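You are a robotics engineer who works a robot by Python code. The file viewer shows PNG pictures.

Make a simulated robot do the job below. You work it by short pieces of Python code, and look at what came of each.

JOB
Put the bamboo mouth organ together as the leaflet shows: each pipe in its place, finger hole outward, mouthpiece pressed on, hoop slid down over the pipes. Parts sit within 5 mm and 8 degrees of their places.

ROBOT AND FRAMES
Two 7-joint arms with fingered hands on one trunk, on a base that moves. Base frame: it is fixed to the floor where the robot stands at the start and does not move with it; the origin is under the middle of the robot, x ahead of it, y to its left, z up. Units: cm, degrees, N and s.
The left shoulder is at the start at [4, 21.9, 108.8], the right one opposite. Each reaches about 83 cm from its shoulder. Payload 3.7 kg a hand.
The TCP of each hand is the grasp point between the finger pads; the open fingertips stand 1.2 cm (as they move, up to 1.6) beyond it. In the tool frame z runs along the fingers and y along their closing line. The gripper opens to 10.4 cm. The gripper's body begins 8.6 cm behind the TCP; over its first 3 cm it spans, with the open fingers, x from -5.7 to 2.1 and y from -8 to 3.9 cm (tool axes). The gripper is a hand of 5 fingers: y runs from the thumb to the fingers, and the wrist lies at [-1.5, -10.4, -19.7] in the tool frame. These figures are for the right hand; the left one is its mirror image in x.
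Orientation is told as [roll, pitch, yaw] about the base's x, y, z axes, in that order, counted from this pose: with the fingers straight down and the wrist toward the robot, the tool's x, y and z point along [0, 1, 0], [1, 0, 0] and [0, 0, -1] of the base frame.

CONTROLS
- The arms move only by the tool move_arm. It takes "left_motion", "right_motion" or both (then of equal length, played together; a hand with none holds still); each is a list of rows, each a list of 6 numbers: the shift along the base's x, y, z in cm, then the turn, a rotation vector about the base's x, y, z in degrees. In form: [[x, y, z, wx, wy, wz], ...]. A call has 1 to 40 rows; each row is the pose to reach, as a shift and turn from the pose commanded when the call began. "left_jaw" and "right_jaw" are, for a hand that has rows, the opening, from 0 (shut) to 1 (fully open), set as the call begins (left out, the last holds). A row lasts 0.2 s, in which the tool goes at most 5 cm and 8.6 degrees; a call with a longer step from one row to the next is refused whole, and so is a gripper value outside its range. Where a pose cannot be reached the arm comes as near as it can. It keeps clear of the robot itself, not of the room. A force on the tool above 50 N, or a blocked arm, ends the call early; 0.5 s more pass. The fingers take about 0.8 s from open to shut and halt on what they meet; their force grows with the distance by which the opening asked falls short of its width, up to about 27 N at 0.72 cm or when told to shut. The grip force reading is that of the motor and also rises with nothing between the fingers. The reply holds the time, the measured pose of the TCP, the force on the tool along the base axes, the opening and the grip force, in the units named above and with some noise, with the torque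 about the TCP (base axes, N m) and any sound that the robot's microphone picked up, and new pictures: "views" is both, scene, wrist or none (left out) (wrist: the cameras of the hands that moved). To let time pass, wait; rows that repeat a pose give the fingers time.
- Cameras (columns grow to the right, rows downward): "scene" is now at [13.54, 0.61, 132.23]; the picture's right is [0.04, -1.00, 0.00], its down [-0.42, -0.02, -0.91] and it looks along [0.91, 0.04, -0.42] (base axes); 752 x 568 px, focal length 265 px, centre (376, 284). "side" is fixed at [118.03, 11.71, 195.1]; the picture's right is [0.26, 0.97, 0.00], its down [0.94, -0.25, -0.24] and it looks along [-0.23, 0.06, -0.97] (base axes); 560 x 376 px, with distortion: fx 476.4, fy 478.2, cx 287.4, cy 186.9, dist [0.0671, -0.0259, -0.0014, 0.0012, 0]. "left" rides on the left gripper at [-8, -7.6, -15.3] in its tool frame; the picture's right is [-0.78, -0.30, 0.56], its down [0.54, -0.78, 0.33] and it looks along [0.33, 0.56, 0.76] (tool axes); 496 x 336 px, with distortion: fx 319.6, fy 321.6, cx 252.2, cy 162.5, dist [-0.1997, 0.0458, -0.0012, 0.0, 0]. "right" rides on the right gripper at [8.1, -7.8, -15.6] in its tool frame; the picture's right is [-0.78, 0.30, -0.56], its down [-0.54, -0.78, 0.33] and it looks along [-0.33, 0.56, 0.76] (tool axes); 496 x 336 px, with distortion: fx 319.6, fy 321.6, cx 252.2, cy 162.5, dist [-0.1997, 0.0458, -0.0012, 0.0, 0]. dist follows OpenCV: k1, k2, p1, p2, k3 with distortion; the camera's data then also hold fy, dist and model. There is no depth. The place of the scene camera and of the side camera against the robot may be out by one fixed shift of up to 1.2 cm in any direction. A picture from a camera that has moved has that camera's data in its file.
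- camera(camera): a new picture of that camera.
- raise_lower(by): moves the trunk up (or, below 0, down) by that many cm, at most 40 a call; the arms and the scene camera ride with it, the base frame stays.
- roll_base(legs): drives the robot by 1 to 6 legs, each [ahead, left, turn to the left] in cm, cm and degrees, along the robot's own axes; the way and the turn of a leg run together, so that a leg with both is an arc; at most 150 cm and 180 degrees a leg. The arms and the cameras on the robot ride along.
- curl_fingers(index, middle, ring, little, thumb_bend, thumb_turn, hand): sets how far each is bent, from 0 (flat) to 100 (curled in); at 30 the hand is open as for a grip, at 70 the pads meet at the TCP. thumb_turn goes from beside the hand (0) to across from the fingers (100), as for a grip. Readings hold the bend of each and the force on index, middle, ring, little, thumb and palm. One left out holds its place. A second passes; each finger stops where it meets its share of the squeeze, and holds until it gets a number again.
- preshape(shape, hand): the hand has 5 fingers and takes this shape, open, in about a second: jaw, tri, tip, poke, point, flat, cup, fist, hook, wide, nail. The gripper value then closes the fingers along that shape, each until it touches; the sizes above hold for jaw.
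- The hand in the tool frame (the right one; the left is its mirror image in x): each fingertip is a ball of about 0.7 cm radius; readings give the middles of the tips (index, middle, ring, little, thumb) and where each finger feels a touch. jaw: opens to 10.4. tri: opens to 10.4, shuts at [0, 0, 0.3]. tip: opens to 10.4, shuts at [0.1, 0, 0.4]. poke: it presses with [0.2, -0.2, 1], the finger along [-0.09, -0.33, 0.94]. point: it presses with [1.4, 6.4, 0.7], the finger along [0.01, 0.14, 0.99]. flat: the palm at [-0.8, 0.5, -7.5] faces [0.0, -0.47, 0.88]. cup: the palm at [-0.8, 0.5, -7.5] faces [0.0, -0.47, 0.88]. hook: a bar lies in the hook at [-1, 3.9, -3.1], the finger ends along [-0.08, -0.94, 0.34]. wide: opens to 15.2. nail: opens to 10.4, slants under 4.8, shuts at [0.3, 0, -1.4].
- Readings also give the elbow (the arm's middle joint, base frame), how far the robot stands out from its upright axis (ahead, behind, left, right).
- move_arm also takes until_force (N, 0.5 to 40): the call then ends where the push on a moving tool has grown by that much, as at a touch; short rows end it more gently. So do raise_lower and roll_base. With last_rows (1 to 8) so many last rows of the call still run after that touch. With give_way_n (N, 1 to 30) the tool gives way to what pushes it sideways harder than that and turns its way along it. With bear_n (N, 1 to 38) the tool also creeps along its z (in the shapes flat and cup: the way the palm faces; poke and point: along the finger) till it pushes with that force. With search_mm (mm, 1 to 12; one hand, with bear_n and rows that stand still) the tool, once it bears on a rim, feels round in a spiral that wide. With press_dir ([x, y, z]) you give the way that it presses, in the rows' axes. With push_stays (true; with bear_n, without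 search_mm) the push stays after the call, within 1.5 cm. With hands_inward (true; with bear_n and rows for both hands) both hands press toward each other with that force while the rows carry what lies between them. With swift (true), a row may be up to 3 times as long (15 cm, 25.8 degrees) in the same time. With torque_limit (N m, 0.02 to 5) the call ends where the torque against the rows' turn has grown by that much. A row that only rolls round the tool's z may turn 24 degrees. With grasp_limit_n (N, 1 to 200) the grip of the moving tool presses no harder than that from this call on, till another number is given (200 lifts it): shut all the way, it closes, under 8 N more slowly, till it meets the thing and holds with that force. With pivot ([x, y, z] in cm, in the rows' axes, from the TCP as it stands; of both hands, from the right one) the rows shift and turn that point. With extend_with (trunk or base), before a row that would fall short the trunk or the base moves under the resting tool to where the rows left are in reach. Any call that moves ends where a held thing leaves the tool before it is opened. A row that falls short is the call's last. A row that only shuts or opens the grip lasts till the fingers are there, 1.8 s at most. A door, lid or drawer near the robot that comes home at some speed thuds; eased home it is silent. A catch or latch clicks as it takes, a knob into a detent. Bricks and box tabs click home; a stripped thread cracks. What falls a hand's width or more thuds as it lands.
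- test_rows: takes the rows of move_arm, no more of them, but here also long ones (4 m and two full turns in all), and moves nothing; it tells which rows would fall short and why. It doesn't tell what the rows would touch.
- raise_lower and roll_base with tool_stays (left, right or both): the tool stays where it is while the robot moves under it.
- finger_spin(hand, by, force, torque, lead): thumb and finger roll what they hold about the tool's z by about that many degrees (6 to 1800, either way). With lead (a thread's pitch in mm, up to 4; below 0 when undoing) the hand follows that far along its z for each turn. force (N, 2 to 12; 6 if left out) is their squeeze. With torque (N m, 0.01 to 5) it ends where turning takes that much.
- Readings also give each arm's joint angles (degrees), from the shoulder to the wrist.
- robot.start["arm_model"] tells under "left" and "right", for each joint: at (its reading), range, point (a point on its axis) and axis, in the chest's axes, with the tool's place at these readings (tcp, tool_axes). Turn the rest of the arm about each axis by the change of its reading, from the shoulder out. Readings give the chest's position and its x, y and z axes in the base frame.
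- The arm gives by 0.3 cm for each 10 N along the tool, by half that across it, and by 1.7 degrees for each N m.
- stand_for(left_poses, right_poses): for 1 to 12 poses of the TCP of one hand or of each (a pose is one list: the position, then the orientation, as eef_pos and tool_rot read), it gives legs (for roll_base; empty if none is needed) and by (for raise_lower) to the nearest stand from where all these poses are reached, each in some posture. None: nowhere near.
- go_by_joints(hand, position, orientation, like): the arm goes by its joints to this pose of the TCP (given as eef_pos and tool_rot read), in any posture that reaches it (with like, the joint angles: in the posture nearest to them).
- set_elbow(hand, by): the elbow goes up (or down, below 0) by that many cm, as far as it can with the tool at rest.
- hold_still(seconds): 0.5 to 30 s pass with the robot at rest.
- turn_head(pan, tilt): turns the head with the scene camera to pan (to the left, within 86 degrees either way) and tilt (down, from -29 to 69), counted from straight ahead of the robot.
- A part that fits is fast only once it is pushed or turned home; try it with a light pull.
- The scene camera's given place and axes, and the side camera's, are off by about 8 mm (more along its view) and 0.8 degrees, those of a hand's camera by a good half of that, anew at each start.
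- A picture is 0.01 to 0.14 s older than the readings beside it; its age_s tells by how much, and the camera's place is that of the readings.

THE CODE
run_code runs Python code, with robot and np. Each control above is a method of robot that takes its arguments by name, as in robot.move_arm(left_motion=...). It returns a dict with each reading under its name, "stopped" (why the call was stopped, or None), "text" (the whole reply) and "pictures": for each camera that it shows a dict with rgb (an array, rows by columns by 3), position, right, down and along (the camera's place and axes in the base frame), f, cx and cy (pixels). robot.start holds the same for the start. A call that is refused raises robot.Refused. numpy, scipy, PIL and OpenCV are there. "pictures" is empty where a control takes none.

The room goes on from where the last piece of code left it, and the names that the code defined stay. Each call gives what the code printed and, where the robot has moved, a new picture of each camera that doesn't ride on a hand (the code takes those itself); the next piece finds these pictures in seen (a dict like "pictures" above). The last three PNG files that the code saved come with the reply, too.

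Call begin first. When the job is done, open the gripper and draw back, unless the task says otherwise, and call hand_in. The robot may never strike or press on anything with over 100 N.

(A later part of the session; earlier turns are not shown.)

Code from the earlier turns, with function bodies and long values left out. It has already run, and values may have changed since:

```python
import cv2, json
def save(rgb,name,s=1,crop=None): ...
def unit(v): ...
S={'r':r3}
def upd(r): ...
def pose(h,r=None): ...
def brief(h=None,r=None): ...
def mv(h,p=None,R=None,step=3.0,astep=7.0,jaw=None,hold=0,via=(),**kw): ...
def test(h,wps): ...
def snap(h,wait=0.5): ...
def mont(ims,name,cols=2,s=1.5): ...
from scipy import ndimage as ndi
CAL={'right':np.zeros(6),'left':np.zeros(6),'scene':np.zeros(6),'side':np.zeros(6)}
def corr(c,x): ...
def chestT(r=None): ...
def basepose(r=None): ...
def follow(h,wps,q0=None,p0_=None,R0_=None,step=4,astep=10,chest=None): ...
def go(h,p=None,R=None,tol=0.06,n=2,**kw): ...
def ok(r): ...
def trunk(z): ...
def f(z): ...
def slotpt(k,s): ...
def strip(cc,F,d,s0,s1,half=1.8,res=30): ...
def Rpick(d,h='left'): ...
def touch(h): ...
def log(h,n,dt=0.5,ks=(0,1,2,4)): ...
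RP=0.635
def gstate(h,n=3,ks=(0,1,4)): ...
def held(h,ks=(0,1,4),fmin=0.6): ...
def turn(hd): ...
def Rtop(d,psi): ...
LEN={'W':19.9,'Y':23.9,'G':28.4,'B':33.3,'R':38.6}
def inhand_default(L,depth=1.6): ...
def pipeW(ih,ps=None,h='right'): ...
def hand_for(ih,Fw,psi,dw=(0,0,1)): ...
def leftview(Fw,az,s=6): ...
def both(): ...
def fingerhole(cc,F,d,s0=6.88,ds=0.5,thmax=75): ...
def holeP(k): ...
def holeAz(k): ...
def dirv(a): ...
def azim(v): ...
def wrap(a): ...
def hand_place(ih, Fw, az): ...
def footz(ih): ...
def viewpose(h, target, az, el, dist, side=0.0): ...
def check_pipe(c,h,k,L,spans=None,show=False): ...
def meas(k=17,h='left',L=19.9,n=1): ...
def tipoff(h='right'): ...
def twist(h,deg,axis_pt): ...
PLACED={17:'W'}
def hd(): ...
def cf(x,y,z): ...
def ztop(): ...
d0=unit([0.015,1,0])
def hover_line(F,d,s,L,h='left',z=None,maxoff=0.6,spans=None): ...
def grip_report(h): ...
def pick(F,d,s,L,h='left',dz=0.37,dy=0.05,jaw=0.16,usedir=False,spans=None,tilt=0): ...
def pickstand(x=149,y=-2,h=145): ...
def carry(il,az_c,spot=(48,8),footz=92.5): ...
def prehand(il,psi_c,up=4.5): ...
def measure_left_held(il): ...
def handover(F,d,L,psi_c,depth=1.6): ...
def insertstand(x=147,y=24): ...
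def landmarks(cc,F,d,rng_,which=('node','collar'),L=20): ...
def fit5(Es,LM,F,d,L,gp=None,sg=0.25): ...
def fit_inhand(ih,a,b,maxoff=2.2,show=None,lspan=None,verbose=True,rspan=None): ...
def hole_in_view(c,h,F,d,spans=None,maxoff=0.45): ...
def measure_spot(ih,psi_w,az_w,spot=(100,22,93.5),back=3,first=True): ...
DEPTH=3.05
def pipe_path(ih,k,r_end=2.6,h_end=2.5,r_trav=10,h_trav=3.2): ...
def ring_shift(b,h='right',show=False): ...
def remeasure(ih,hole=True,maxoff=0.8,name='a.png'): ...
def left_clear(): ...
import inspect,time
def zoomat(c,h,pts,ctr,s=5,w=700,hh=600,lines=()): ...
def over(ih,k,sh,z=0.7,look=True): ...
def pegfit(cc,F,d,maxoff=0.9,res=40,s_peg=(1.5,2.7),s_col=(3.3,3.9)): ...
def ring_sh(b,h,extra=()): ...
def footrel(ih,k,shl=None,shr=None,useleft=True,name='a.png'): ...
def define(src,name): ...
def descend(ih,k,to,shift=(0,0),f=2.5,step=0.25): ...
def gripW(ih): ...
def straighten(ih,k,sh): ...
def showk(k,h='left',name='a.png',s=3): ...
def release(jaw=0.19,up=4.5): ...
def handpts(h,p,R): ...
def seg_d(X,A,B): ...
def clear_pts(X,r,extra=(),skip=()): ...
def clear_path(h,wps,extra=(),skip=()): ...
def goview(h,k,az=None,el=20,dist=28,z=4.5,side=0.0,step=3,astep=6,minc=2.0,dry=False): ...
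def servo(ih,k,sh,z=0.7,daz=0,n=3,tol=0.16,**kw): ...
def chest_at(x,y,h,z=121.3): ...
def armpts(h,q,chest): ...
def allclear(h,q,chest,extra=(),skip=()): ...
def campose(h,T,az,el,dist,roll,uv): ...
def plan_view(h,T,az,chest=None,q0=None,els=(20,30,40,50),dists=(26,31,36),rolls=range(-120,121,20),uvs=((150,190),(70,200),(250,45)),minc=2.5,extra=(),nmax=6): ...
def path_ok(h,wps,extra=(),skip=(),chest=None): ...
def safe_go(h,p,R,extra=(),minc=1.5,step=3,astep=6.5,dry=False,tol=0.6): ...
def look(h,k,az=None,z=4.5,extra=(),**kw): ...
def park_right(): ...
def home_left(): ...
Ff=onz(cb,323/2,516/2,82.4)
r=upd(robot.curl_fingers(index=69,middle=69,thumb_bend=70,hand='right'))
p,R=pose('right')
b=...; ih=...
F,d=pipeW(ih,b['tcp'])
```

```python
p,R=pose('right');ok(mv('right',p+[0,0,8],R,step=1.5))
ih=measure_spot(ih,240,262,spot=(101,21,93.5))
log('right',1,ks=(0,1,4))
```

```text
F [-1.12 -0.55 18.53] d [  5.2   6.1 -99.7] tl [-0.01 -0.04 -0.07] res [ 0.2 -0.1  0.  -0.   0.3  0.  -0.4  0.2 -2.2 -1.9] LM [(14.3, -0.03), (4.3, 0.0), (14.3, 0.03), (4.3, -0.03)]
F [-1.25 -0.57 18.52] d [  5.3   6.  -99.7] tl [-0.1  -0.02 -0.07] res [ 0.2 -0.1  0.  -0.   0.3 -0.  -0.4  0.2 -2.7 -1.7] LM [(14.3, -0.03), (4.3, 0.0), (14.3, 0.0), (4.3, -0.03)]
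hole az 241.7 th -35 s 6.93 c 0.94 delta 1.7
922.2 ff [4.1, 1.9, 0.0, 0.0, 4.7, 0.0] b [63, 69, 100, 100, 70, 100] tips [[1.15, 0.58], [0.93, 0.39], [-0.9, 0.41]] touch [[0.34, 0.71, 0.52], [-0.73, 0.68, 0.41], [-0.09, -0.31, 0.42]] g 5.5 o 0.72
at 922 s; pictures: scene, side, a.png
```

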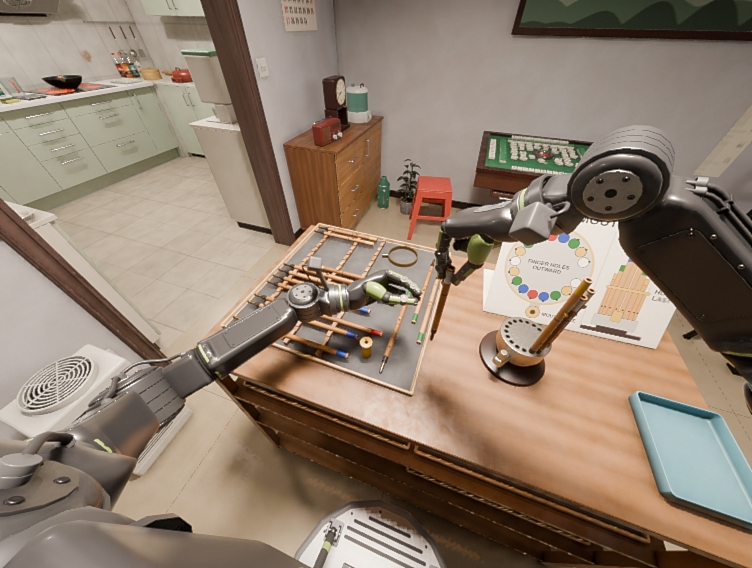

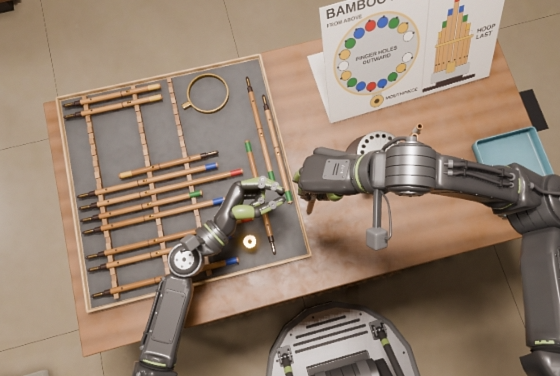

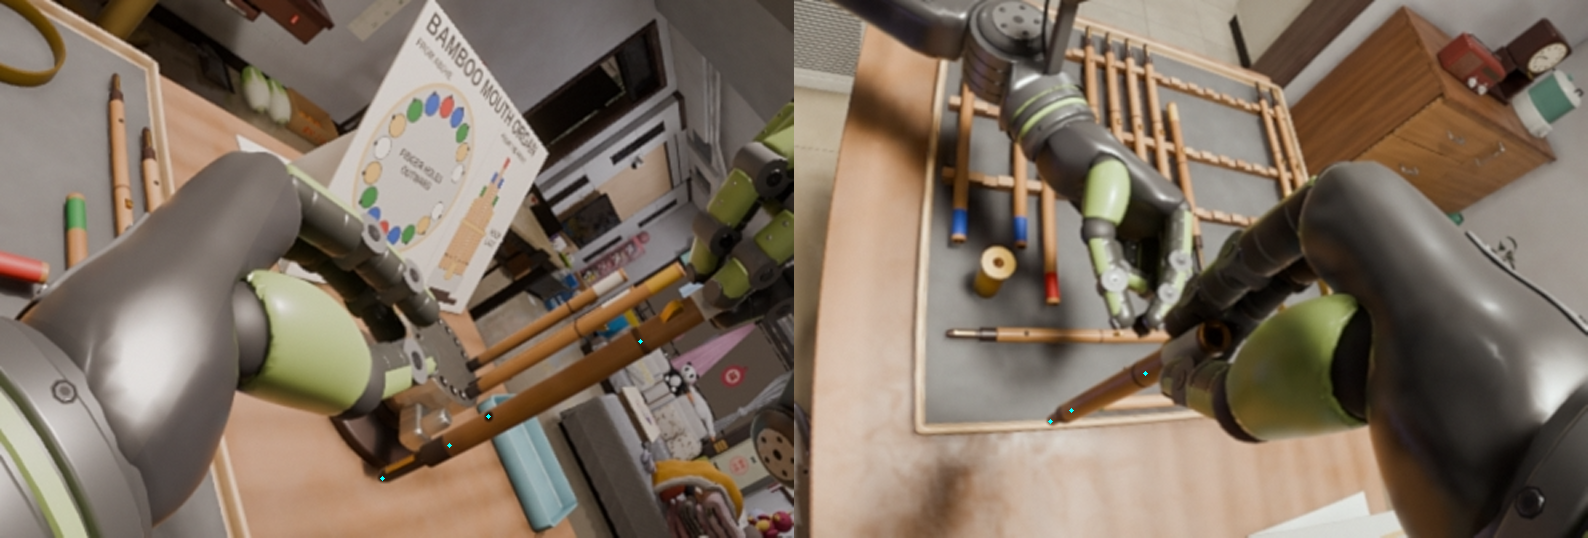

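```python
k=9
def left_clear():
    p,R=pose('left');ok(go('left',p-7*R[:,2]+[0,-2,2],R,tol=2))
left_clear()
def approach(ih,k,**kw):
    wps=pipe_path(ih,k,**kw);seat=hand_place(ih,holeP(k)-[0,0,3.1],holeAz(k))
    print('seat clearance',{a:round(float(b),1) for a,b in clear_pts(*handpts('right',*seat)).items()})
    c,mg,e,q=path_ok('right',wps);t=test('right',wps+[seat])['text'].split('\n')[0];print('path',round(c,1),mg,t)
    if not t.startswith('every') or c<0.5: raise RuntimeError('path')
    ok(go('right',*wps[-1],via=wps[:-1],step=1.5,astep=4,tol=0.1));log('right',1,ks=(0,1,4))
approach(ih,k)
def heldseg(ih):
    F,d=pipeW(ih);return [(F,F+ih['L']*d),(holeP(k),holeP(k)+[0,0,ih['L']])]
o=plan_view('left',holeP(k)+[0,0,3],250,els=(22,30),dists=(27,31,35),rolls=range(-60,61,20),uvs=((150,190),(120,220)),extra=heldseg(ih))
print([(x['el'],x['dist'],x['uv'],x['roll'],int(x['mg']),round(x['c'],1)) for x in o])
```

```text
seat clearance {'pipes': 0.4, 'chest': 11.0, 'leaflet': 19.6, 'table': 21.3}
path 5.2 33.028578048496485 every row is in reach
929.8 ff [4.1, 1.9, 0.0, 0.0, 4.5, 0.1] b [63, 69, 100, 100, 70, 100] tips [[1.15, 0.58], [0.93, 0.39], [-0.9, 0.41]] touch [[0.29, 0.83, 0.56], [-0.62, 0.58, 0.38], [-0.02, -0.27, 0.38]] g 4.9 o 0.71
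[]
at 930 s; pictures: scene, side
```

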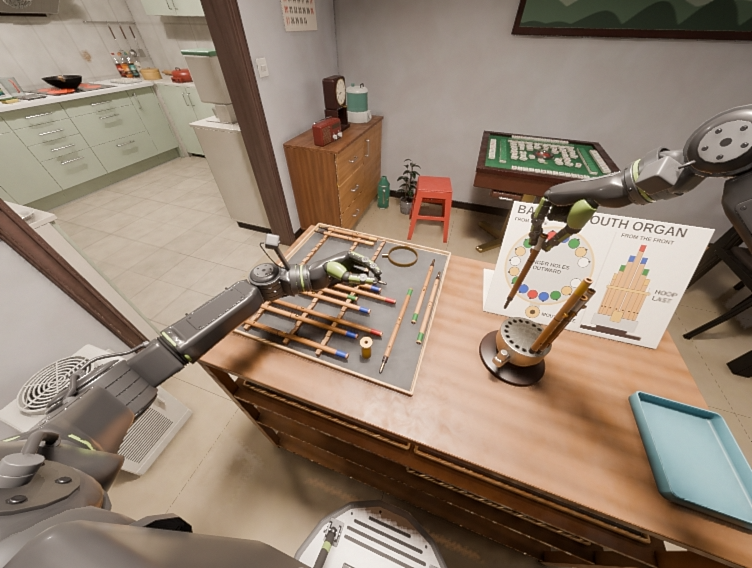

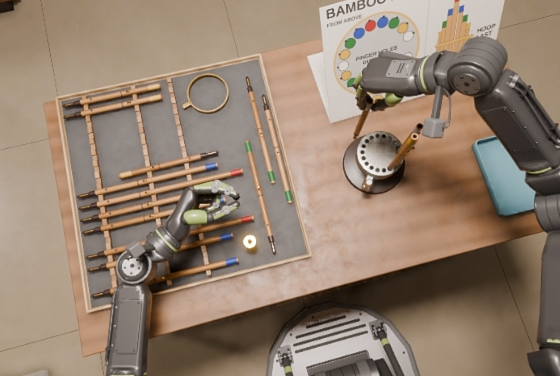

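```python
for az in (235,250,262):
    o=plan_view('left',holeP(k)+[0,0,2.5],az,els=(22,32),dists=(27,32),rolls=range(-160,181,20),uvs=((150,190),(70,200),(250,55)),extra=heldseg(ih),nmax=5)
    print(az,[(x['el'],x['dist'],x['uv'],x['roll'],int(x['mg']),round(float(x['c']),1)) for x in o])
```

```text
235 []
250 [(22, 27, (250, 55), 180, 32, 4.9), (22, 27, (250, 55), -160, 24, 5.0), (22, 27, (150, 190), 180, 38, 3.5), (32, 27, (250, 55), -160, 31, 5.3), (22, 27, (70, 200), 160, 26, 5.3)]
262 [(22, 27, (250, 55), 180, 41, 5.2), (22, 27, (250, 55), -160, 37, 4.5), (22, 27, (250, 55), -140, 33, 3.9), (22, 27, (250, 55), 160, 40, 2.8), (32, 27, (250, 55), -160, 41, 4.9)]
at 930 s; pictures: none, as the robot has not moved
```

```python
x=look('left',k,252,z=2.5,extra=heldseg(ih),els=(24,),dists=(28,),rolls=(160,180,-160),uvs=((160,170),))
print(S['r']['left_joint angles'],S['r']['left_elbow'])
ih,rel,sh=footrel(ih,k)
save(S['a']['rgb'],'b.png',1.5)
```

```text
path clearance 3.0 margin 29
look left 9 252 24 28 (160, 170) -160
[63.7, 17.4, -69.4, 49.4, 121.8, -66.9, 70.6] [115.42, -6.23, 108.62]
rel [-1.46 -2.    2.47] moved [0.19 0.08] shl [-0.09 -0.79] 10 shr [0.01 0.08] 11 peg -0.14 sc 6.6 lean [-0.68 -0.23]
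at 934 s; pictures: scene, side, a.png, b.png
```

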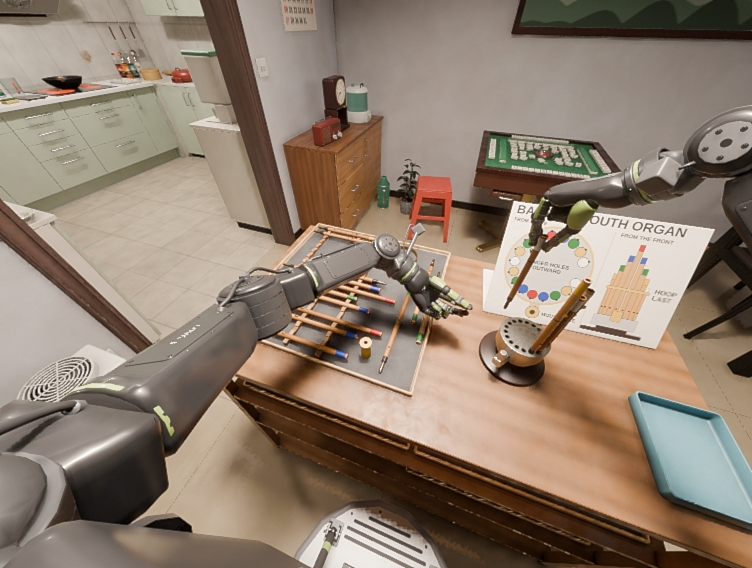

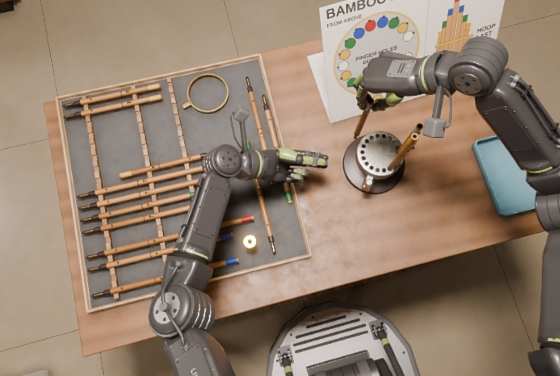

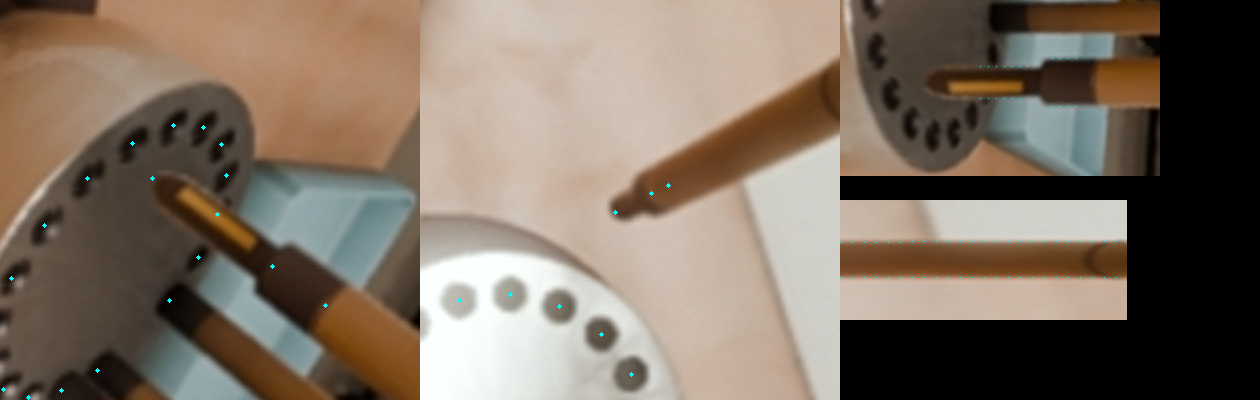

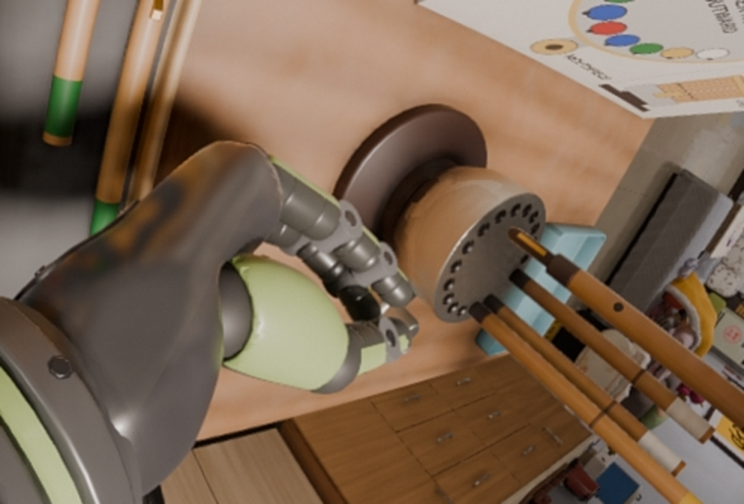

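```python
def put_in(ih,k,rel,sh,**kw):
    r=descend(ih,k,-0.9,(-0.5*rel[0],-0.5*rel[1]))
    if r['stopped']: raise RuntimeError('touched before entering')
    ih,rel,sh=footrel(ih,k,**kw)
    if np.linalg.norm(rel[:2])>0.3: raise RuntimeError('not in the hole?')
    r=descend(ih,k,-2.4,straighten(ih,k,sh))
    if r['stopped']: raise RuntimeError('touched on the way down')
    r=descend(ih,k,-3.15,f=2.0,step=0.15)
    return ih
ih,rel,sh=servo(ih,k,sh)
if np.linalg.norm(rel[:2])<0.2:
    ih=put_in(ih,k,rel,sh)
    e=meas(k,'left',19.9);save(showk(k),'b.png',0.8)
```

```text
rel [1.02 0.21 0.63] moved [1.06 0.13] shl [-0.2  -1.01] 9 shr [-0.02  0.  ] 10 peg -0.83 sc 4.9 lean [-3.1 -0.6]
Traceback (most recent call last):
  File "code134", line 10, in <module>
    ih,rel,sh=servo(ih,k,sh)
              ~~~~~^^^^^^^^^
  File "code110", line 9, in servo
    if np.linalg.norm(rel[:2])>1.0: raise RuntimeError('far off')
                                    ^^^^^^^^^^^^^^^^^^^^^^^^^^^^^
RuntimeError: far off
at 938 s; pictures: scene, side, a.png
```

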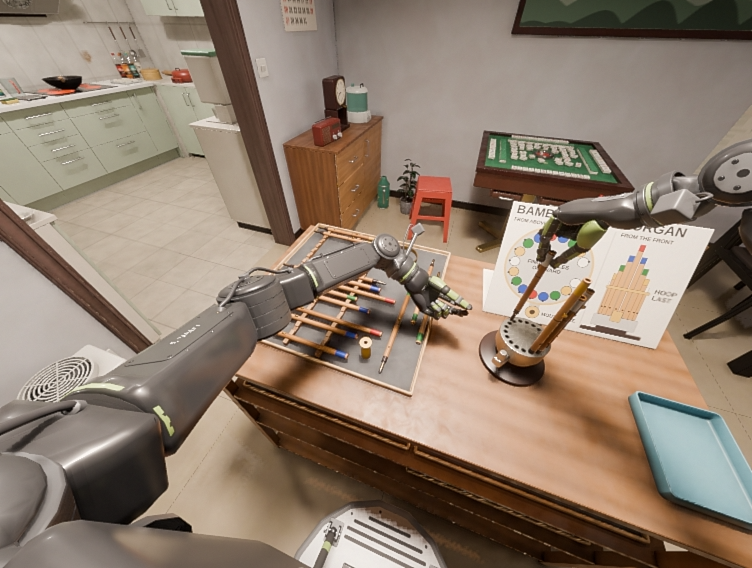

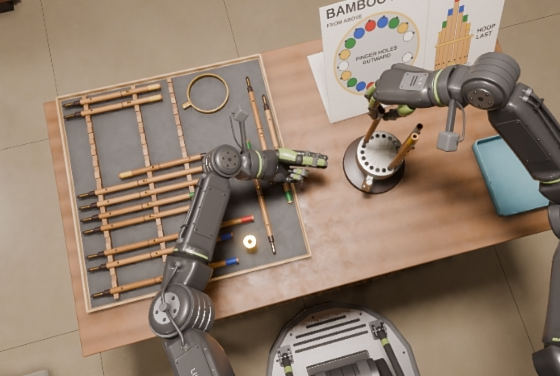

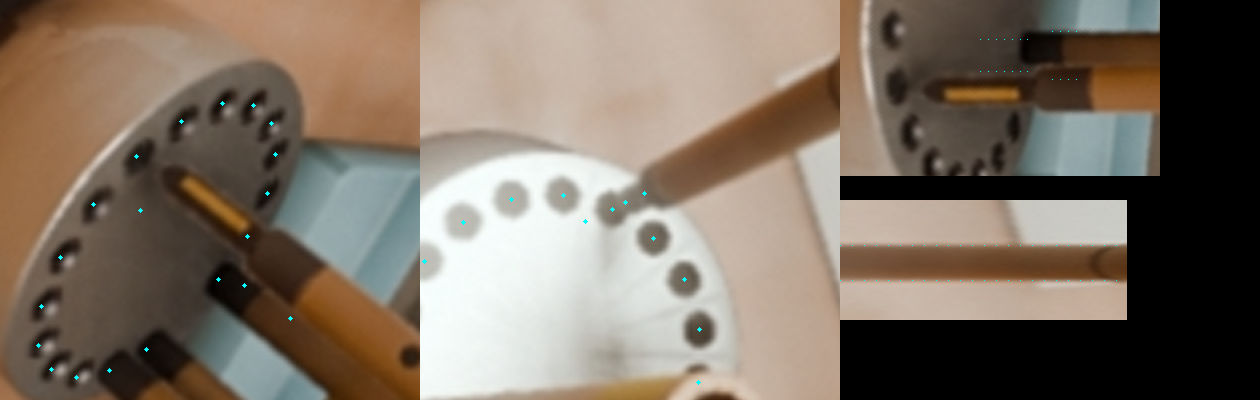

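```python
def pegfit(cc,F,d,maxoff=0.4,res=40):
    half=2.2;im,n,v,D=strip(cc,F,d,-2,7,half,res)
    ss=-2+np.arange(im.shape[1])/res;o=-half+np.arange(im.shape[0])/res
    lg=np.log(im.astype(float)+10);f3=np.stack([lg[...,0],2*(lg[...,0]-lg[...,2])],-1)
    gm=np.linalg.norm(ndi.gaussian_filter(f3,(2.0,3,0),order=(1,0,0)),axis=2)*res
    oo=np.arange(-maxoff,maxoff,0.01);sc=0;segs=(((1.2,2.7),0.40,0.6),((3.3,3.9),0.60,0.8),((4.6,6.2),0.64,1.2))
    for (s0,s1),r,w in segs:
        m=(ss>=s0)&(ss<=s1);pr=gm[:,m].mean(1)
        sc=sc+w*(np.sqrt(np.interp(oo-r,o,pr))+np.sqrt(np.interp(oo+r,o,pr)))
    i=np.argmax(sc);off=oo[i];im=im.copy()
    for (s0,s1),r,w in segs:
        for s_ in np.arange(s0,s1,0.2):
            for sg in (-1,1): cv2.circle(im,(int((s_+2)*res),int(round((half+off+sg*r)*res))),0,(0,255,255),-1)
    cv2.circle(im,(4,int(round((half+off)*res))),2,(255,0,0),-1)
    return dict(cam=cc['position'],P=F+2.7*d+off*n,n=n,off=off,score=sc[i],im=im)
ih2,rel,sh=footrel(ih,k)
```

```text
rel [-0.01 -0.02  0.63] moved [ 0.03 -0.09] shl [-0.22 -0.99] 11 shr [-0.03  0.01] 10 peg -0.05 sc 10.2 lean [0.14 0.07]
at 939 s; pictures: scene, side, a.png
```

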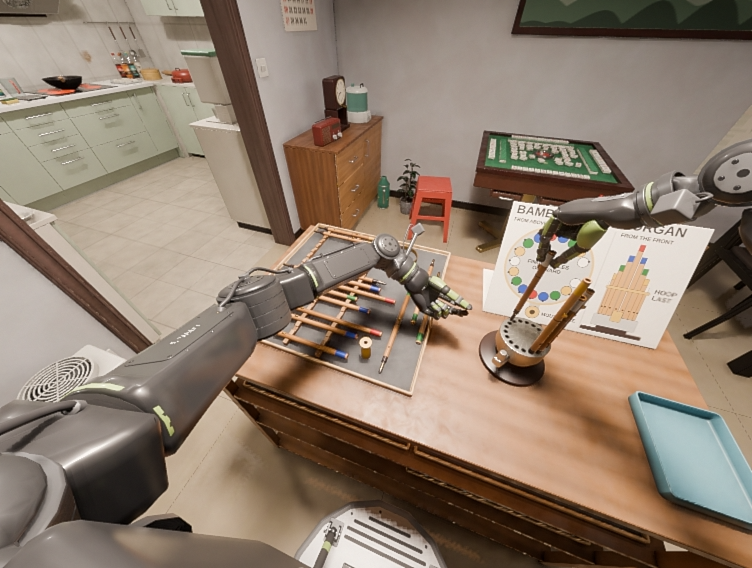

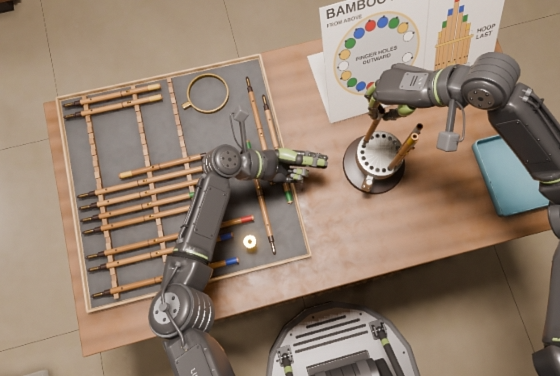

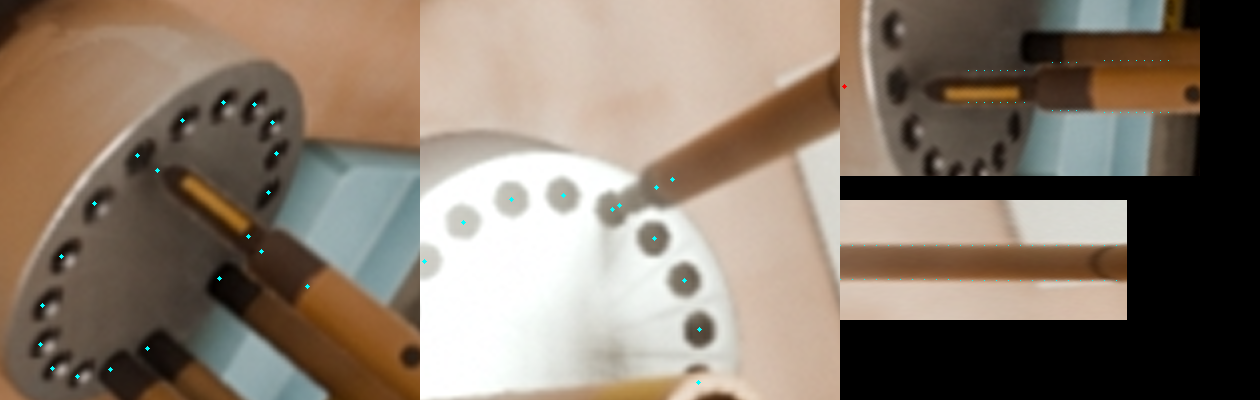

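```python
ih=put_in(ih2,k,rel,sh)
e=meas(k,'left',19.9);mont([showk(k),S['b']['rgb']],'b.png',2,0.8)
```

```text
foot [-0.02 -0.   -0.82] F [-0.4, 0.2, 0.0] ff [4.1, 1.9, 0.0, 0.0, 4.6, 0.0]
rel [-0.1  -0.01 -0.8 ] moved [-0.12  0.1 ] shl [-0.21 -0.98] 11 shr [-0.03  0.12] 10 peg 0.12 sc 10.1 lean [ 0.5  -0.24]
foot [-0.07  0.14 -2.43] F [0.4, -0.2, -0.4] ff [4.1, 2.0, 0.0, 0.1, 4.6, 0.0]
foot [-0.14  0.1  -3.26] F [0.8, 0.2, 0.6] ff [4.2, 1.9, 0.0, 0.1, 4.5, 0.0]
k 9 az err 1.3 th -18 s 6.58 c 0.84 lean 0.8 off [-0.2  -0.08] w [0.63 0.54]
at 945 s; pictures: scene, side, a.png, b.png
```

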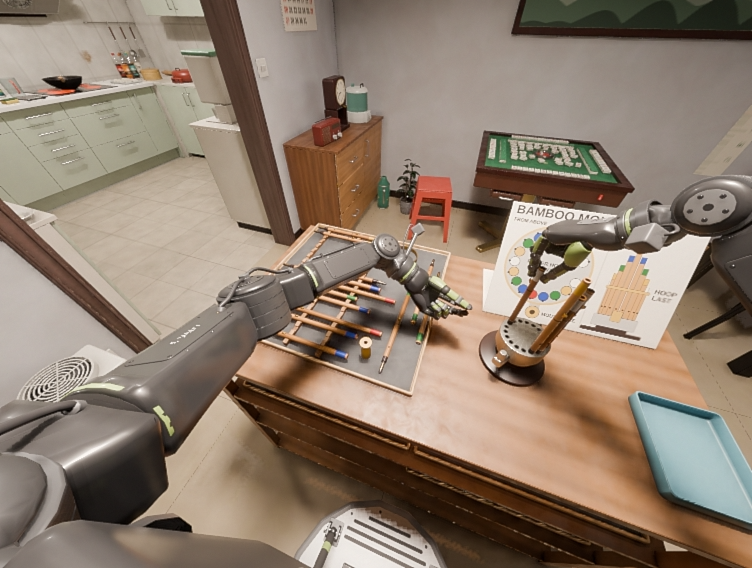

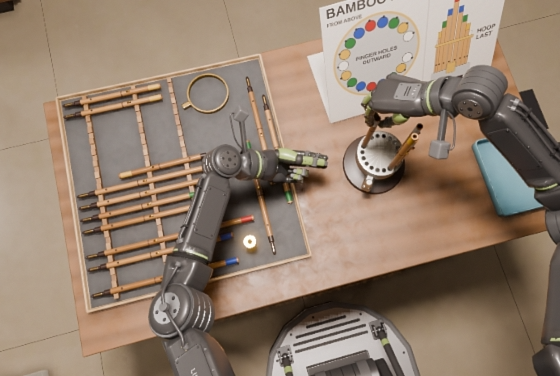

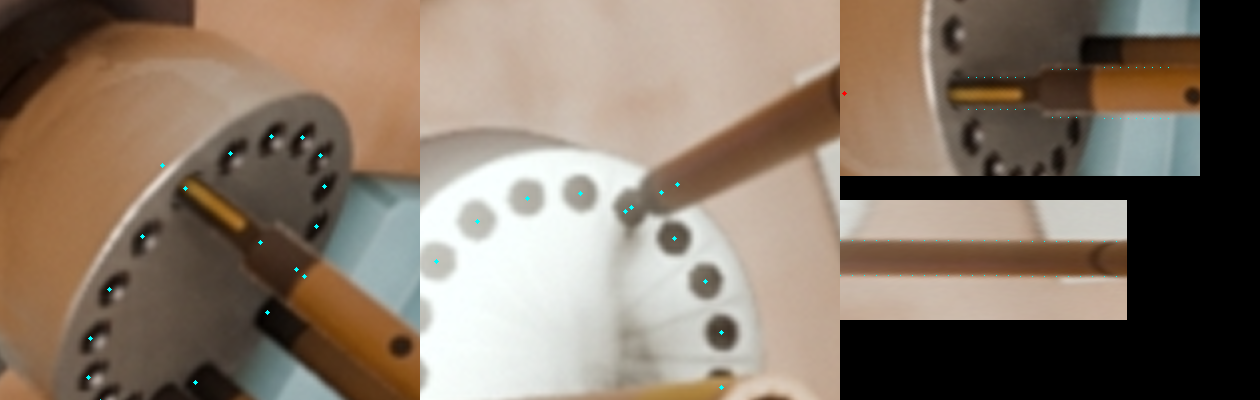

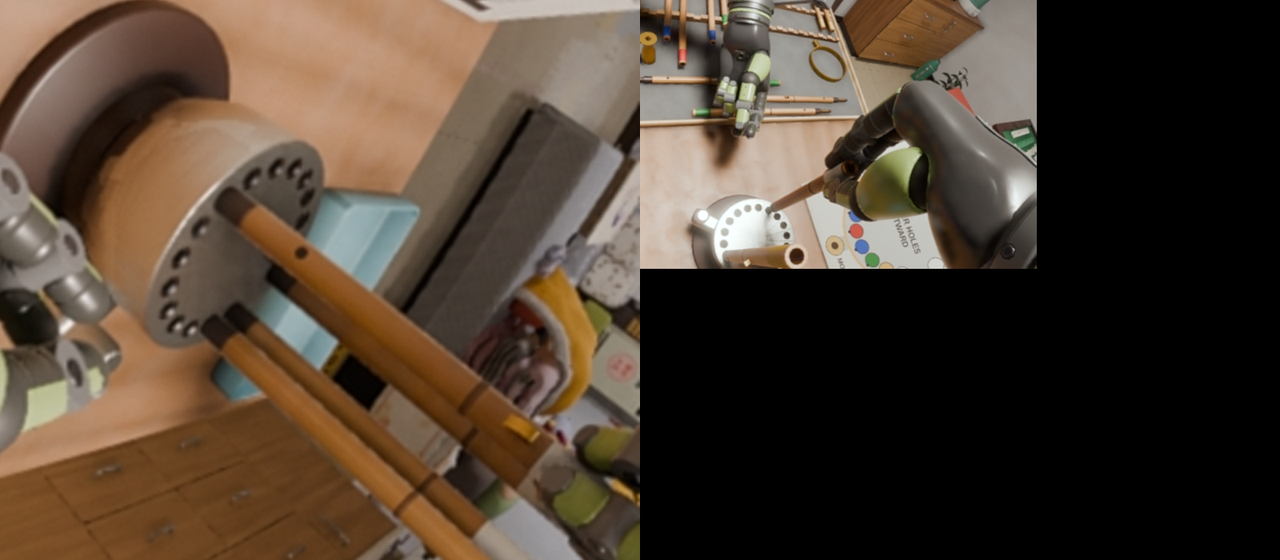

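```python
def release(up=4.5,b=59):
    r=upd(robot.curl_fingers(index=b-1,middle=b+1,thumb_bend=b+2,hand='right'))
    print('after opening',r['right_finger forces'],r['right_opening'])
    p,R=pose('right');r=mv('right',p+[0,0,up],R,step=0.8,until_force=4)
    return r
def azcheck(c,h,k,zoff=0,s_rng=(4.6,11.0),maxoff=0.5,res=60,r=None):
    cc=corr(c,CAL[h]);F=holeP(k)-[0,0,DEPTH-zoff];d=np.array([0,0,1.]);half=1.6
    im,n,v,D=strip(cc,F,d,2.0,17.5,half,res);ss=2+np.arange(im.shape[1])/res;o=-half+np.arange(im.shape[0])/res
    lg=np.log(im.astype(float)+12);f3=np.stack([lg[...,0],1.5*(lg[...,0]-lg[...,2])],-1)
    gm=np.linalg.norm(ndi.gaussian_filter(f3,(1.5,4,0),order=(1,0,0)),axis=2)*res
    m=(ss>s_rng[0])&(ss<s_rng[1])&(np.abs(ss-6.9)>0.6)&(im.sum(2).min(0)>0);idx=np.where(m)[0][::3];best=None
    for sl in np.arange(-0.015,0.0151,0.003):
        pr=np.mean([np.interp(o+sl*(ss[i]-6.9),o,gm[:,i])**0.5 for i in idx],0)
        oo=np.arange(-maxoff,maxoff,0.01)
        for rr in np.arange(0.54,0.70,0.01):
            sc=np.interp(oo-rr,o,pr)*np.interp(oo+rr,o,pr)*np.exp(-0.5*((rr-0.61)/0.12)**2);i=np.argmax(sc)
            if best is None or sc[i]>best[0]: best=(sc[i],oo[i],rr,sl)
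    _,c0,rr,sl=best
    fh=fingerhole(cc,F+n*(c0-sl*6.9),unit(d+n*sl),ds=0.7)
    th=np.degrees(np.arcsin(np.clip(np.sin(np.radians(fh['th']))*1.05,-1,1)));az=fh['az']+th-fh['th']
    im=im.copy()
    for s_ in np.arange(s_rng[0],s_rng[1],0.25):
        for sg in (-1,1): cv2.circle(im,(int((s_-2)*res),int(round((half+c0+sl*(s_-6.9)+sg*rr)*res))),1,(0,255,255),-1)
    e=wrap(az-holeAz(k));print('k',k,'ERR %.1f'%e,'th %.0f s %.2f c %.2f'%(th,fh['s'],fh['c']),'off %.2f r %.2f lean %.1f'%(c0,rr,np.degrees(sl)))
    return e,im
def meas(k,h='left',name='a.png',**kw):
    c=snap(h);S['c']=c;e,im=azcheck(c,h,k,**kw)
    if name: save(im,name,1.0)
    return e
meas(9,name='b.png')
release(8)
meas(9);PLACED[9]='W'
```

```text
k 9 ERR 9.1 th -10 s 6.60 c 0.85 off -0.09 r 0.61 lean -0.9
after opening [0.0, 0.0, 0.0, 0.0, 0.1, 0.0] 2.63
k 9 ERR 6.4 th -13 s 6.60 c 0.85 off -0.07 r 0.61 lean -0.3
at 951 s; pictures: scene, side, b.png, a.png
```

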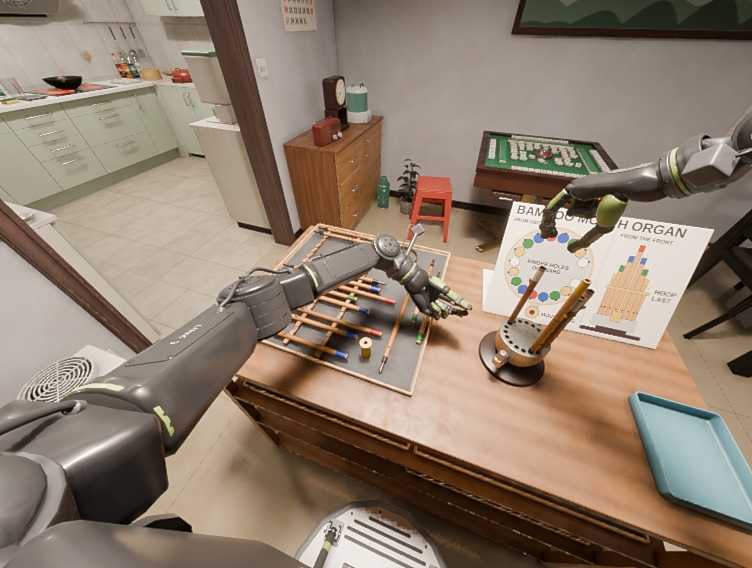

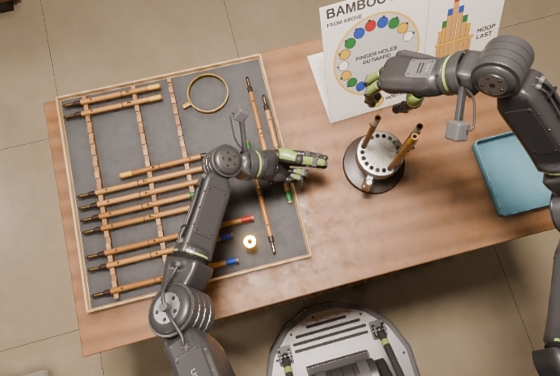

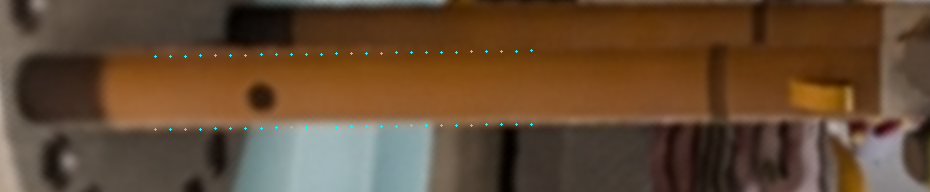

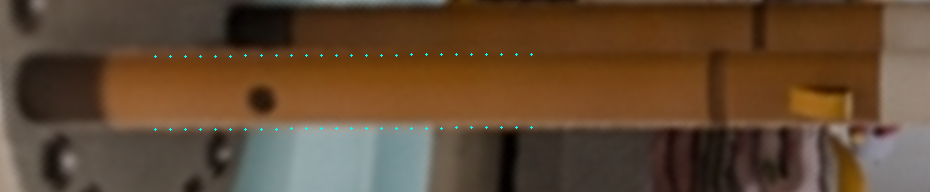

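```python
def azcheck(c,h,k,zoff=0,maxoff=0.5,res=60):
    cc=corr(c,CAL[h]);F=holeP(k)-[0,0,DEPTH-zoff];d=np.array([0,0,1.]);half=1.6
    im,n,v,D=strip(cc,F,d,2.0,17.5,half,res);ss=2+np.arange(im.shape[1])/res;o=-half+np.arange(im.shape[0])/res
    lg=np.log(im.astype(float)+12);f3=np.stack([lg[...,0],1.5*(lg[...,0]-lg[...,2])],-1)
    gv=ndi.gaussian_filter(f3,(1.5,4,0),order=(1,0,0))*res;gm=np.linalg.norm(gv,axis=2)
    oo=np.arange(-maxoff,maxoff,0.005)
    def fit(pa,pb,r0,r1):
        best=None
        for rr in np.arange(r0,r1,0.01):
            sc=np.interp(oo-rr,o,pa)*np.interp(oo+rr,o,pb);i=np.argmax(sc)
            if best is None or sc[i]>best[0]: best=(sc[i],oo[i],rr)
        return best
    m=(ss>4.6)&(ss<10)&(np.abs(ss-6.9)>0.7)&(im.sum(2).min(0)>0);pr=(gm[:,m]**0.5).mean(1)
    _,c0,rr=fit(pr,pr,0.55,0.69)
    fh=fingerhole(cc,F+n*c0,d,ds=0.7);ds=fh['s']-6.9
    m=(ss>3.2+ds)&(ss<3.85+ds);g=gv[:,m,0].mean(1)
    sc,c1,r1=fit(np.clip(-g,0.01,None),np.clip(g,0.01,None),0.48,0.64)
    lat=c0+RP*(fh['u']@n);sgn=np.sign(fh['u']@n*fh['th']) if fh['th'] else 1;a0=fh['az']-fh['th']
    E=[wrap(a0+sgn*np.degrees(np.arcsin(np.clip((lat-c_)/0.62,-1,1)))-holeAz(k)) for c_ in (c0,c1)]
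    im=im.copy()
    for s_ in np.arange(4.6,10,0.25):
        for sg in (-1,1): cv2.circle(im,(int((s_-2)*res),int(round((half+c0+sg*rr)*res))),1,(0,255,255),-1)
    for s_ in np.arange(3.2+ds,3.9+ds,0.2):
        for sg in (-1,1): cv2.circle(im,(int((s_-2)*res),int(round((half+c1+sg*r1)*res))),1,(0,255,0),-1)
    cv2.circle(im,(int((6.55+ds-2)*res),int(round((half+lat)*res))),1,(255,255,255),-1)
    print('k',k,'ERR edge %.1f collar %.1f'%tuple(E),'th %.0f s %.2f c %.2f'%(fh['th'],fh['s'],fh['c']),'off %.2f r %.2f | %.2f r %.2f sc %.1f'%(c0,rr,c1,r1,sc))
    return E,im
meas(9)
```

```text
k 9 ERR edge -1.3 collar 0.2 th -20 s 6.59 c 0.84 off -0.15 r 0.55 | -0.13 r 0.55 sc 9.4
at 951 s; pictures: scene, side, a.png
```

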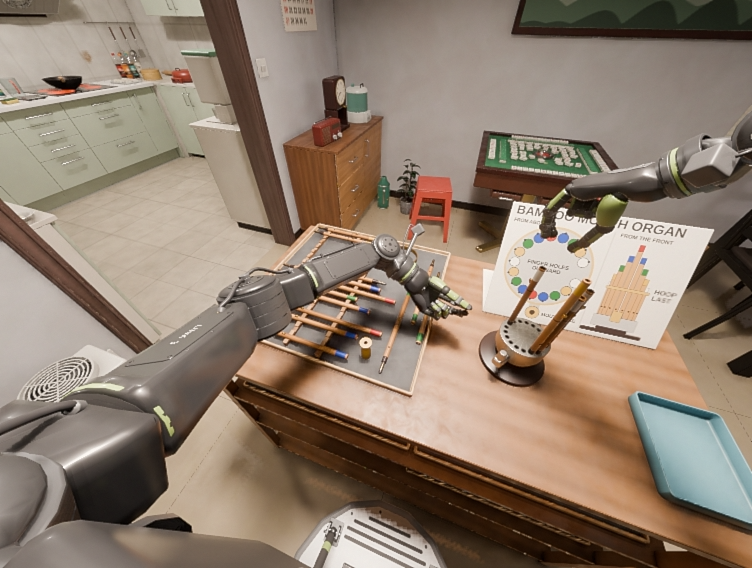

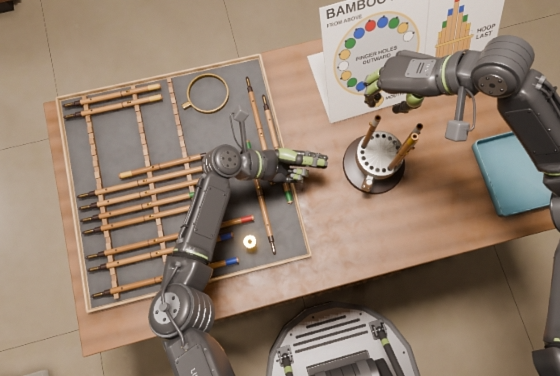

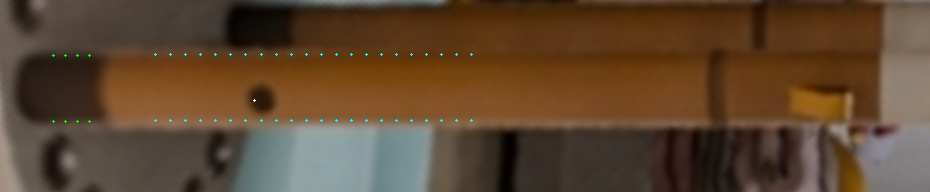

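```python
def handover(F,d,L,psi_c,depth=1.6,off=(-0.28,0.12)):
    upd(robot.curl_fingers(index=55,middle=56,ring=100,little=100,thumb_bend=57,hand='right'))
    print('open tips',S['r']['right_fingertips'])
    Rr=Rtop(d,hd()+psi_c);gp=F+(L-depth)*d-Rr@np.array([off[0],off[1],0.42])
    ok(go('right',gp+3*d,Rr,step=1.5,tol=0.1))
    r=mv('right',gp,Rr,step=0.6,until_force=3,hold=1)
    if r['stopped']: raise RuntimeError('touch')
    go('right',gp,Rr,tol=0.06,n=1)
    upd(robot.curl_fingers(index=69,middle=69,thumb_bend=70,hand='right'));log('right',2,ks=(0,1,4));print(S['r']['right_fingertips'])
    ff=S['r']['right_finger forces']
    if not(ff[4]>2.5 and ff[0]+ff[1]>2.5 and min(ff[:2])>0.7): raise RuntimeError('right grip poor')
    return let_go_left(L,depth,off)
def let_go_left(L,depth=1.6,off=(-0.28,0.12)):
    upd(robot.move_arm(left_motion=[[0,0,0,0,0,0]]*3,left_jaw=0.33))
    pl,Rl=pose('left')
    ok(mv('left',pl-8*Rl[:,2],Rl,step=1.5)); log('right',1,ks=(0,1,4))
    if not held('right'): raise RuntimeError('right grip lost')
    return dict(L=L,F=np.array([off[0],off[1]-0.3,0.42+L-depth]),d=unit([0,0.3/L,-1.]),u=None)
park_right();home_left()
pickstand(149,-5,122)
for z in (121,114,110):
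    pk=slotpt(0,12)+[0,0,0.37];R=Rpick(d0)
    q,w=follow('left',[(pk+[2,0,9],R),(pk,R)],chest=(chestT()[0]*[1,1,0]+[0,0,z],chestT()[1]));print(z,np.round(q),w)
print(test('left',[(pk+[2,0,9],R),(pk,R)])['text'][:400])
```

```text
path clearance 2.6 margin 23
path clearance 3.9 margin 30
[149.37  -4.88 121.8 ]
121 [ 51.  68. -70.  19.  98. -35.   7.] (np.float64(1.3483499488406898), np.float64(17.358938347217325))
114 [ 62.  75. -75.  27.  90. -42.  12.] (np.float64(2.818211839889486e-05), np.float64(25.11867413398001))
110 [ 68.  78. -73.  32.  83. -47.  15.] (np.float64(7.874667730182168e-06), np.float64(29.234853832421607))
left hand would fall short: row 2 (row 2: the arm is stretched; short by 0.7 cm and 0.0 degrees; the last pose is in reach with the trunk moved by -5.0 cm; with extend_with the robot looks for a place from which the rows are in reach)
left fingertips at the last pose, as now bent (base frame): [[58.1, -16.2, 84.1], [58.1, -17.9, 84.1], [59.6, -19.5, 90.0], [59.7, -20.6, 90.7], [59.8, -17.0, 84.2]]
at 965 s; pictures: scene, side
```

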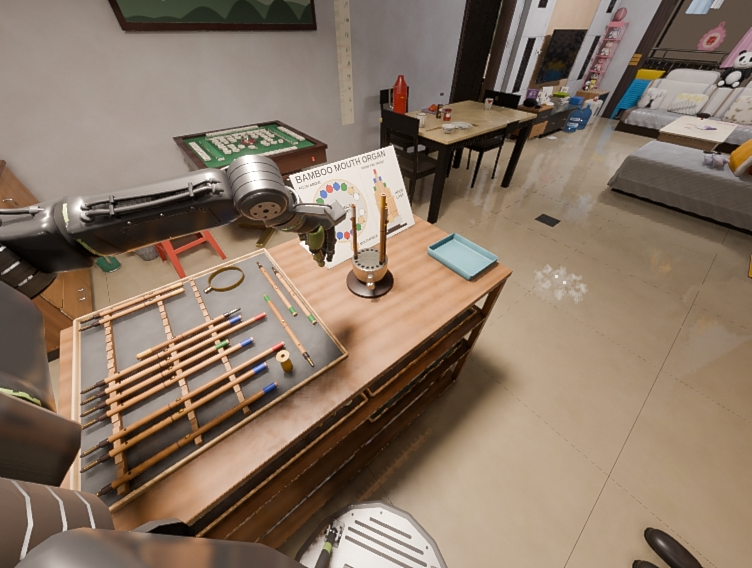

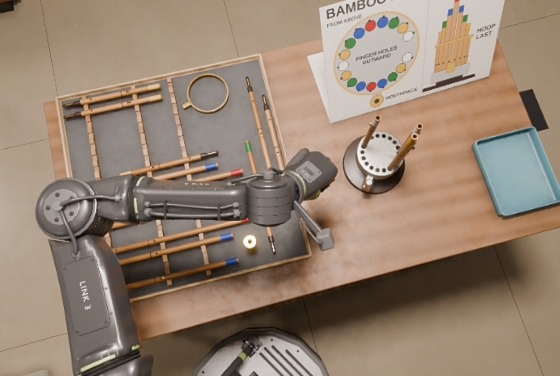

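```python
ok(go('left',[74,-15,104],Rpick(d0),tol=1,step=3.5))
trunk(112);brief('left')
L=LEN['Y']
il=pick(slotpt(0,0),d0,12,L)
brief('left')
```

```text
left p [73.88, -14.87, 94.9] rot [0.2, -0.1, 179.2] F [0.7, 0.6, -0.6] T [0.01, 0.0, -0.01] open 0.11 ff [0.1, 0.1, 0.1, 0.0, 0.0, 0.0] q [86.9, 107.4, -83.1, 95.2, 63.7, -68.3, 49.6] elb [105.93, -35.98, 112.85]
t 970.5 stopped None base [149.37, -4.88, 121.9] chest [149.02, -5.32, 111.99]
hover: lateral [0.11 0.08] w [0.63 0.65] axial -0.14 {'node': -0.16, 'band': -0.05}
at [ 0.15 -0.06 -0.15] [0.1, 0.0, 0.1, 0.0, 1.5, 0.0] 1.56
984.9 z 84.44 F [-0.06  0.04 -0.08] ff [2.3, 2.1, 0.0, 0.1, 4.5, 0.0] tipz [0.4  0.38 0.15] tipy [ 1.05  0.95 -1.28] touchz [0.29 0.28 0.2 ] ang [-11. -14.   5.] o 1.05
989.6 z 84.88 F [-0.33 -0.05  0.11] ff [2.2, 2.1, 0.0, 0.0, 4.4, 0.0] tipz [0.4  0.38 0.15] tipy [ 1.05  0.95 -1.28] touchz [0.3  0.27 0.22] ang [-10. -15.   7.] o 1.05
in hand: off at grip 0.26 [0.28 0.36]
left p [59.0, -17.2, 84.88] rot [-0.1, -0.1, 179.6] F [0.6, 0.2, 0.5] T [-0.02, 0.01, 0.01] open 1.05 ff [2.2, 2.1, 0.1, 0.0, 4.4, 0.0] q [71.0, 78.9, -84.1, 34.2, 88.0, -43.8, 17.4] elb [98.1, -23.22, 109.63]
t 990.1 stopped None base [149.37, -4.88, 121.9] chest [149.06, -5.35, 112.01]
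at 990 s; pictures: scene, side, a.png
```

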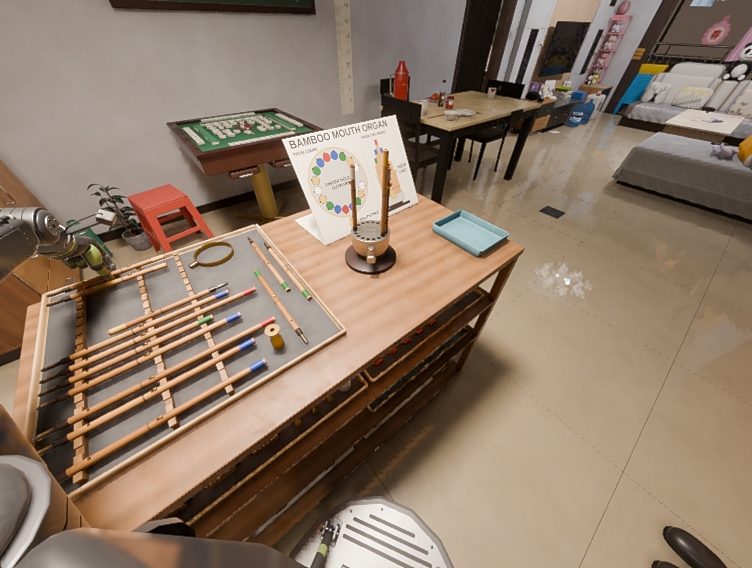

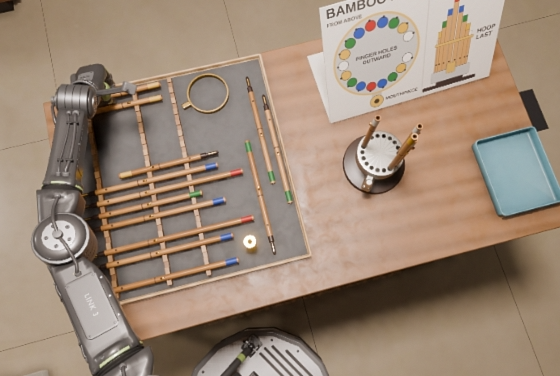

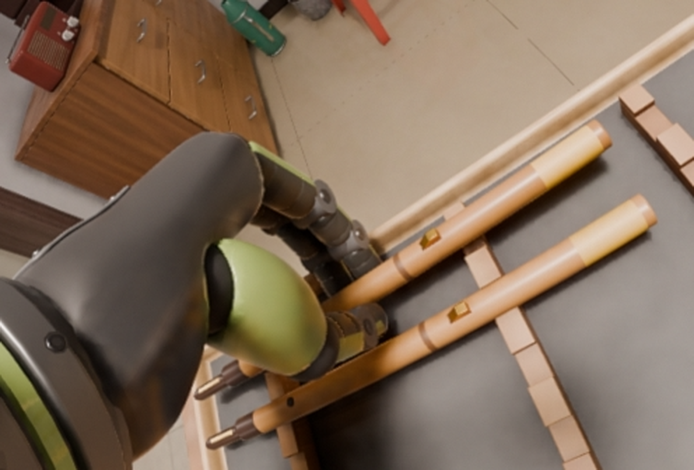

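```python
define(inspect.getsource(carry).replace("    ok(mv('left',p+[0,0,3.5],R,step=0.8)); \n    up=p+[5,2,17]","    if p[2]<88: ok(mv('left',p+[0,0,3.5],R,step=0.8))\n    up=np.array([p[0]+5,p[1]+2,max(p[2],102)])"),'carry')
def from_far():
    p,R=pose('left');ok(mv('left',p+[0,0,3.5],R,step=0.8))
    ok(mv('left',np.array([78,6,92.]),R,step=2.2));gstate('left',1)
    trunk(121.3);turn(145);gstate('left',1);print(pose('left')[0],basepose())
    if not held('left'): raise RuntimeError('lost grip')
from_far()
carry(il,95)
psi_c=35
F,d=prehand(il,psi_c)
print(F,d)
```

```text
995.4 z 92.12 F [ 0.32 -0.41 -0.39] ff [2.3, 2.1, 0.1, 0.0, 4.4, 0.1] tipz [0.4  0.38 0.25] tipy [ 1.05  0.95 -1.3 ] touchz [0.32 0.28 0.22] ang [ -9. -12.  -3.] o 1.04
999.3 z 101.19 F [0.24 0.13 0.14] ff [2.1, 2.2, 0.0, 0.0, 4.4, 0.0] tipz [0.41 0.38 0.28] tipy [ 0.89  0.95 -1.33] touchz [0.28 0.28 0.23] ang [-18. -16.  -5.] o 0.86
[ 79.11 -22.91 101.19] [149.33  -5.28 144.9 ]
1005.9 z 104.47 F [-0.36  0.31 -0.36] ff [2.0, 2.1, 0.0, 0.0, 4.2, 0.0] tipz [0.38 0.38 0.28] tipy [ 1.08  0.95 -1.33] touchz [0.26 0.29 0.35] ang [-13. -13.   7.] o 0.88
[110.05, -35.39, 105.43] [29.9, 55.6, -51.4, 113.1, 24.3, 2.2, 122.3]
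top in left tool [-12.13   0.23   0.07] res [-0.2  0.  -0.1  0.2 -0.  -0.4  0.2  1.3 -0. ] ax {'node': 0.0, 'band': 0.18} [0.62 0.63] [0.6  0.58]
[104.99  15.45  92.73] [-0.01  0.01  1.  ]
at 1012 s; pictures: scene, side, a.png
```

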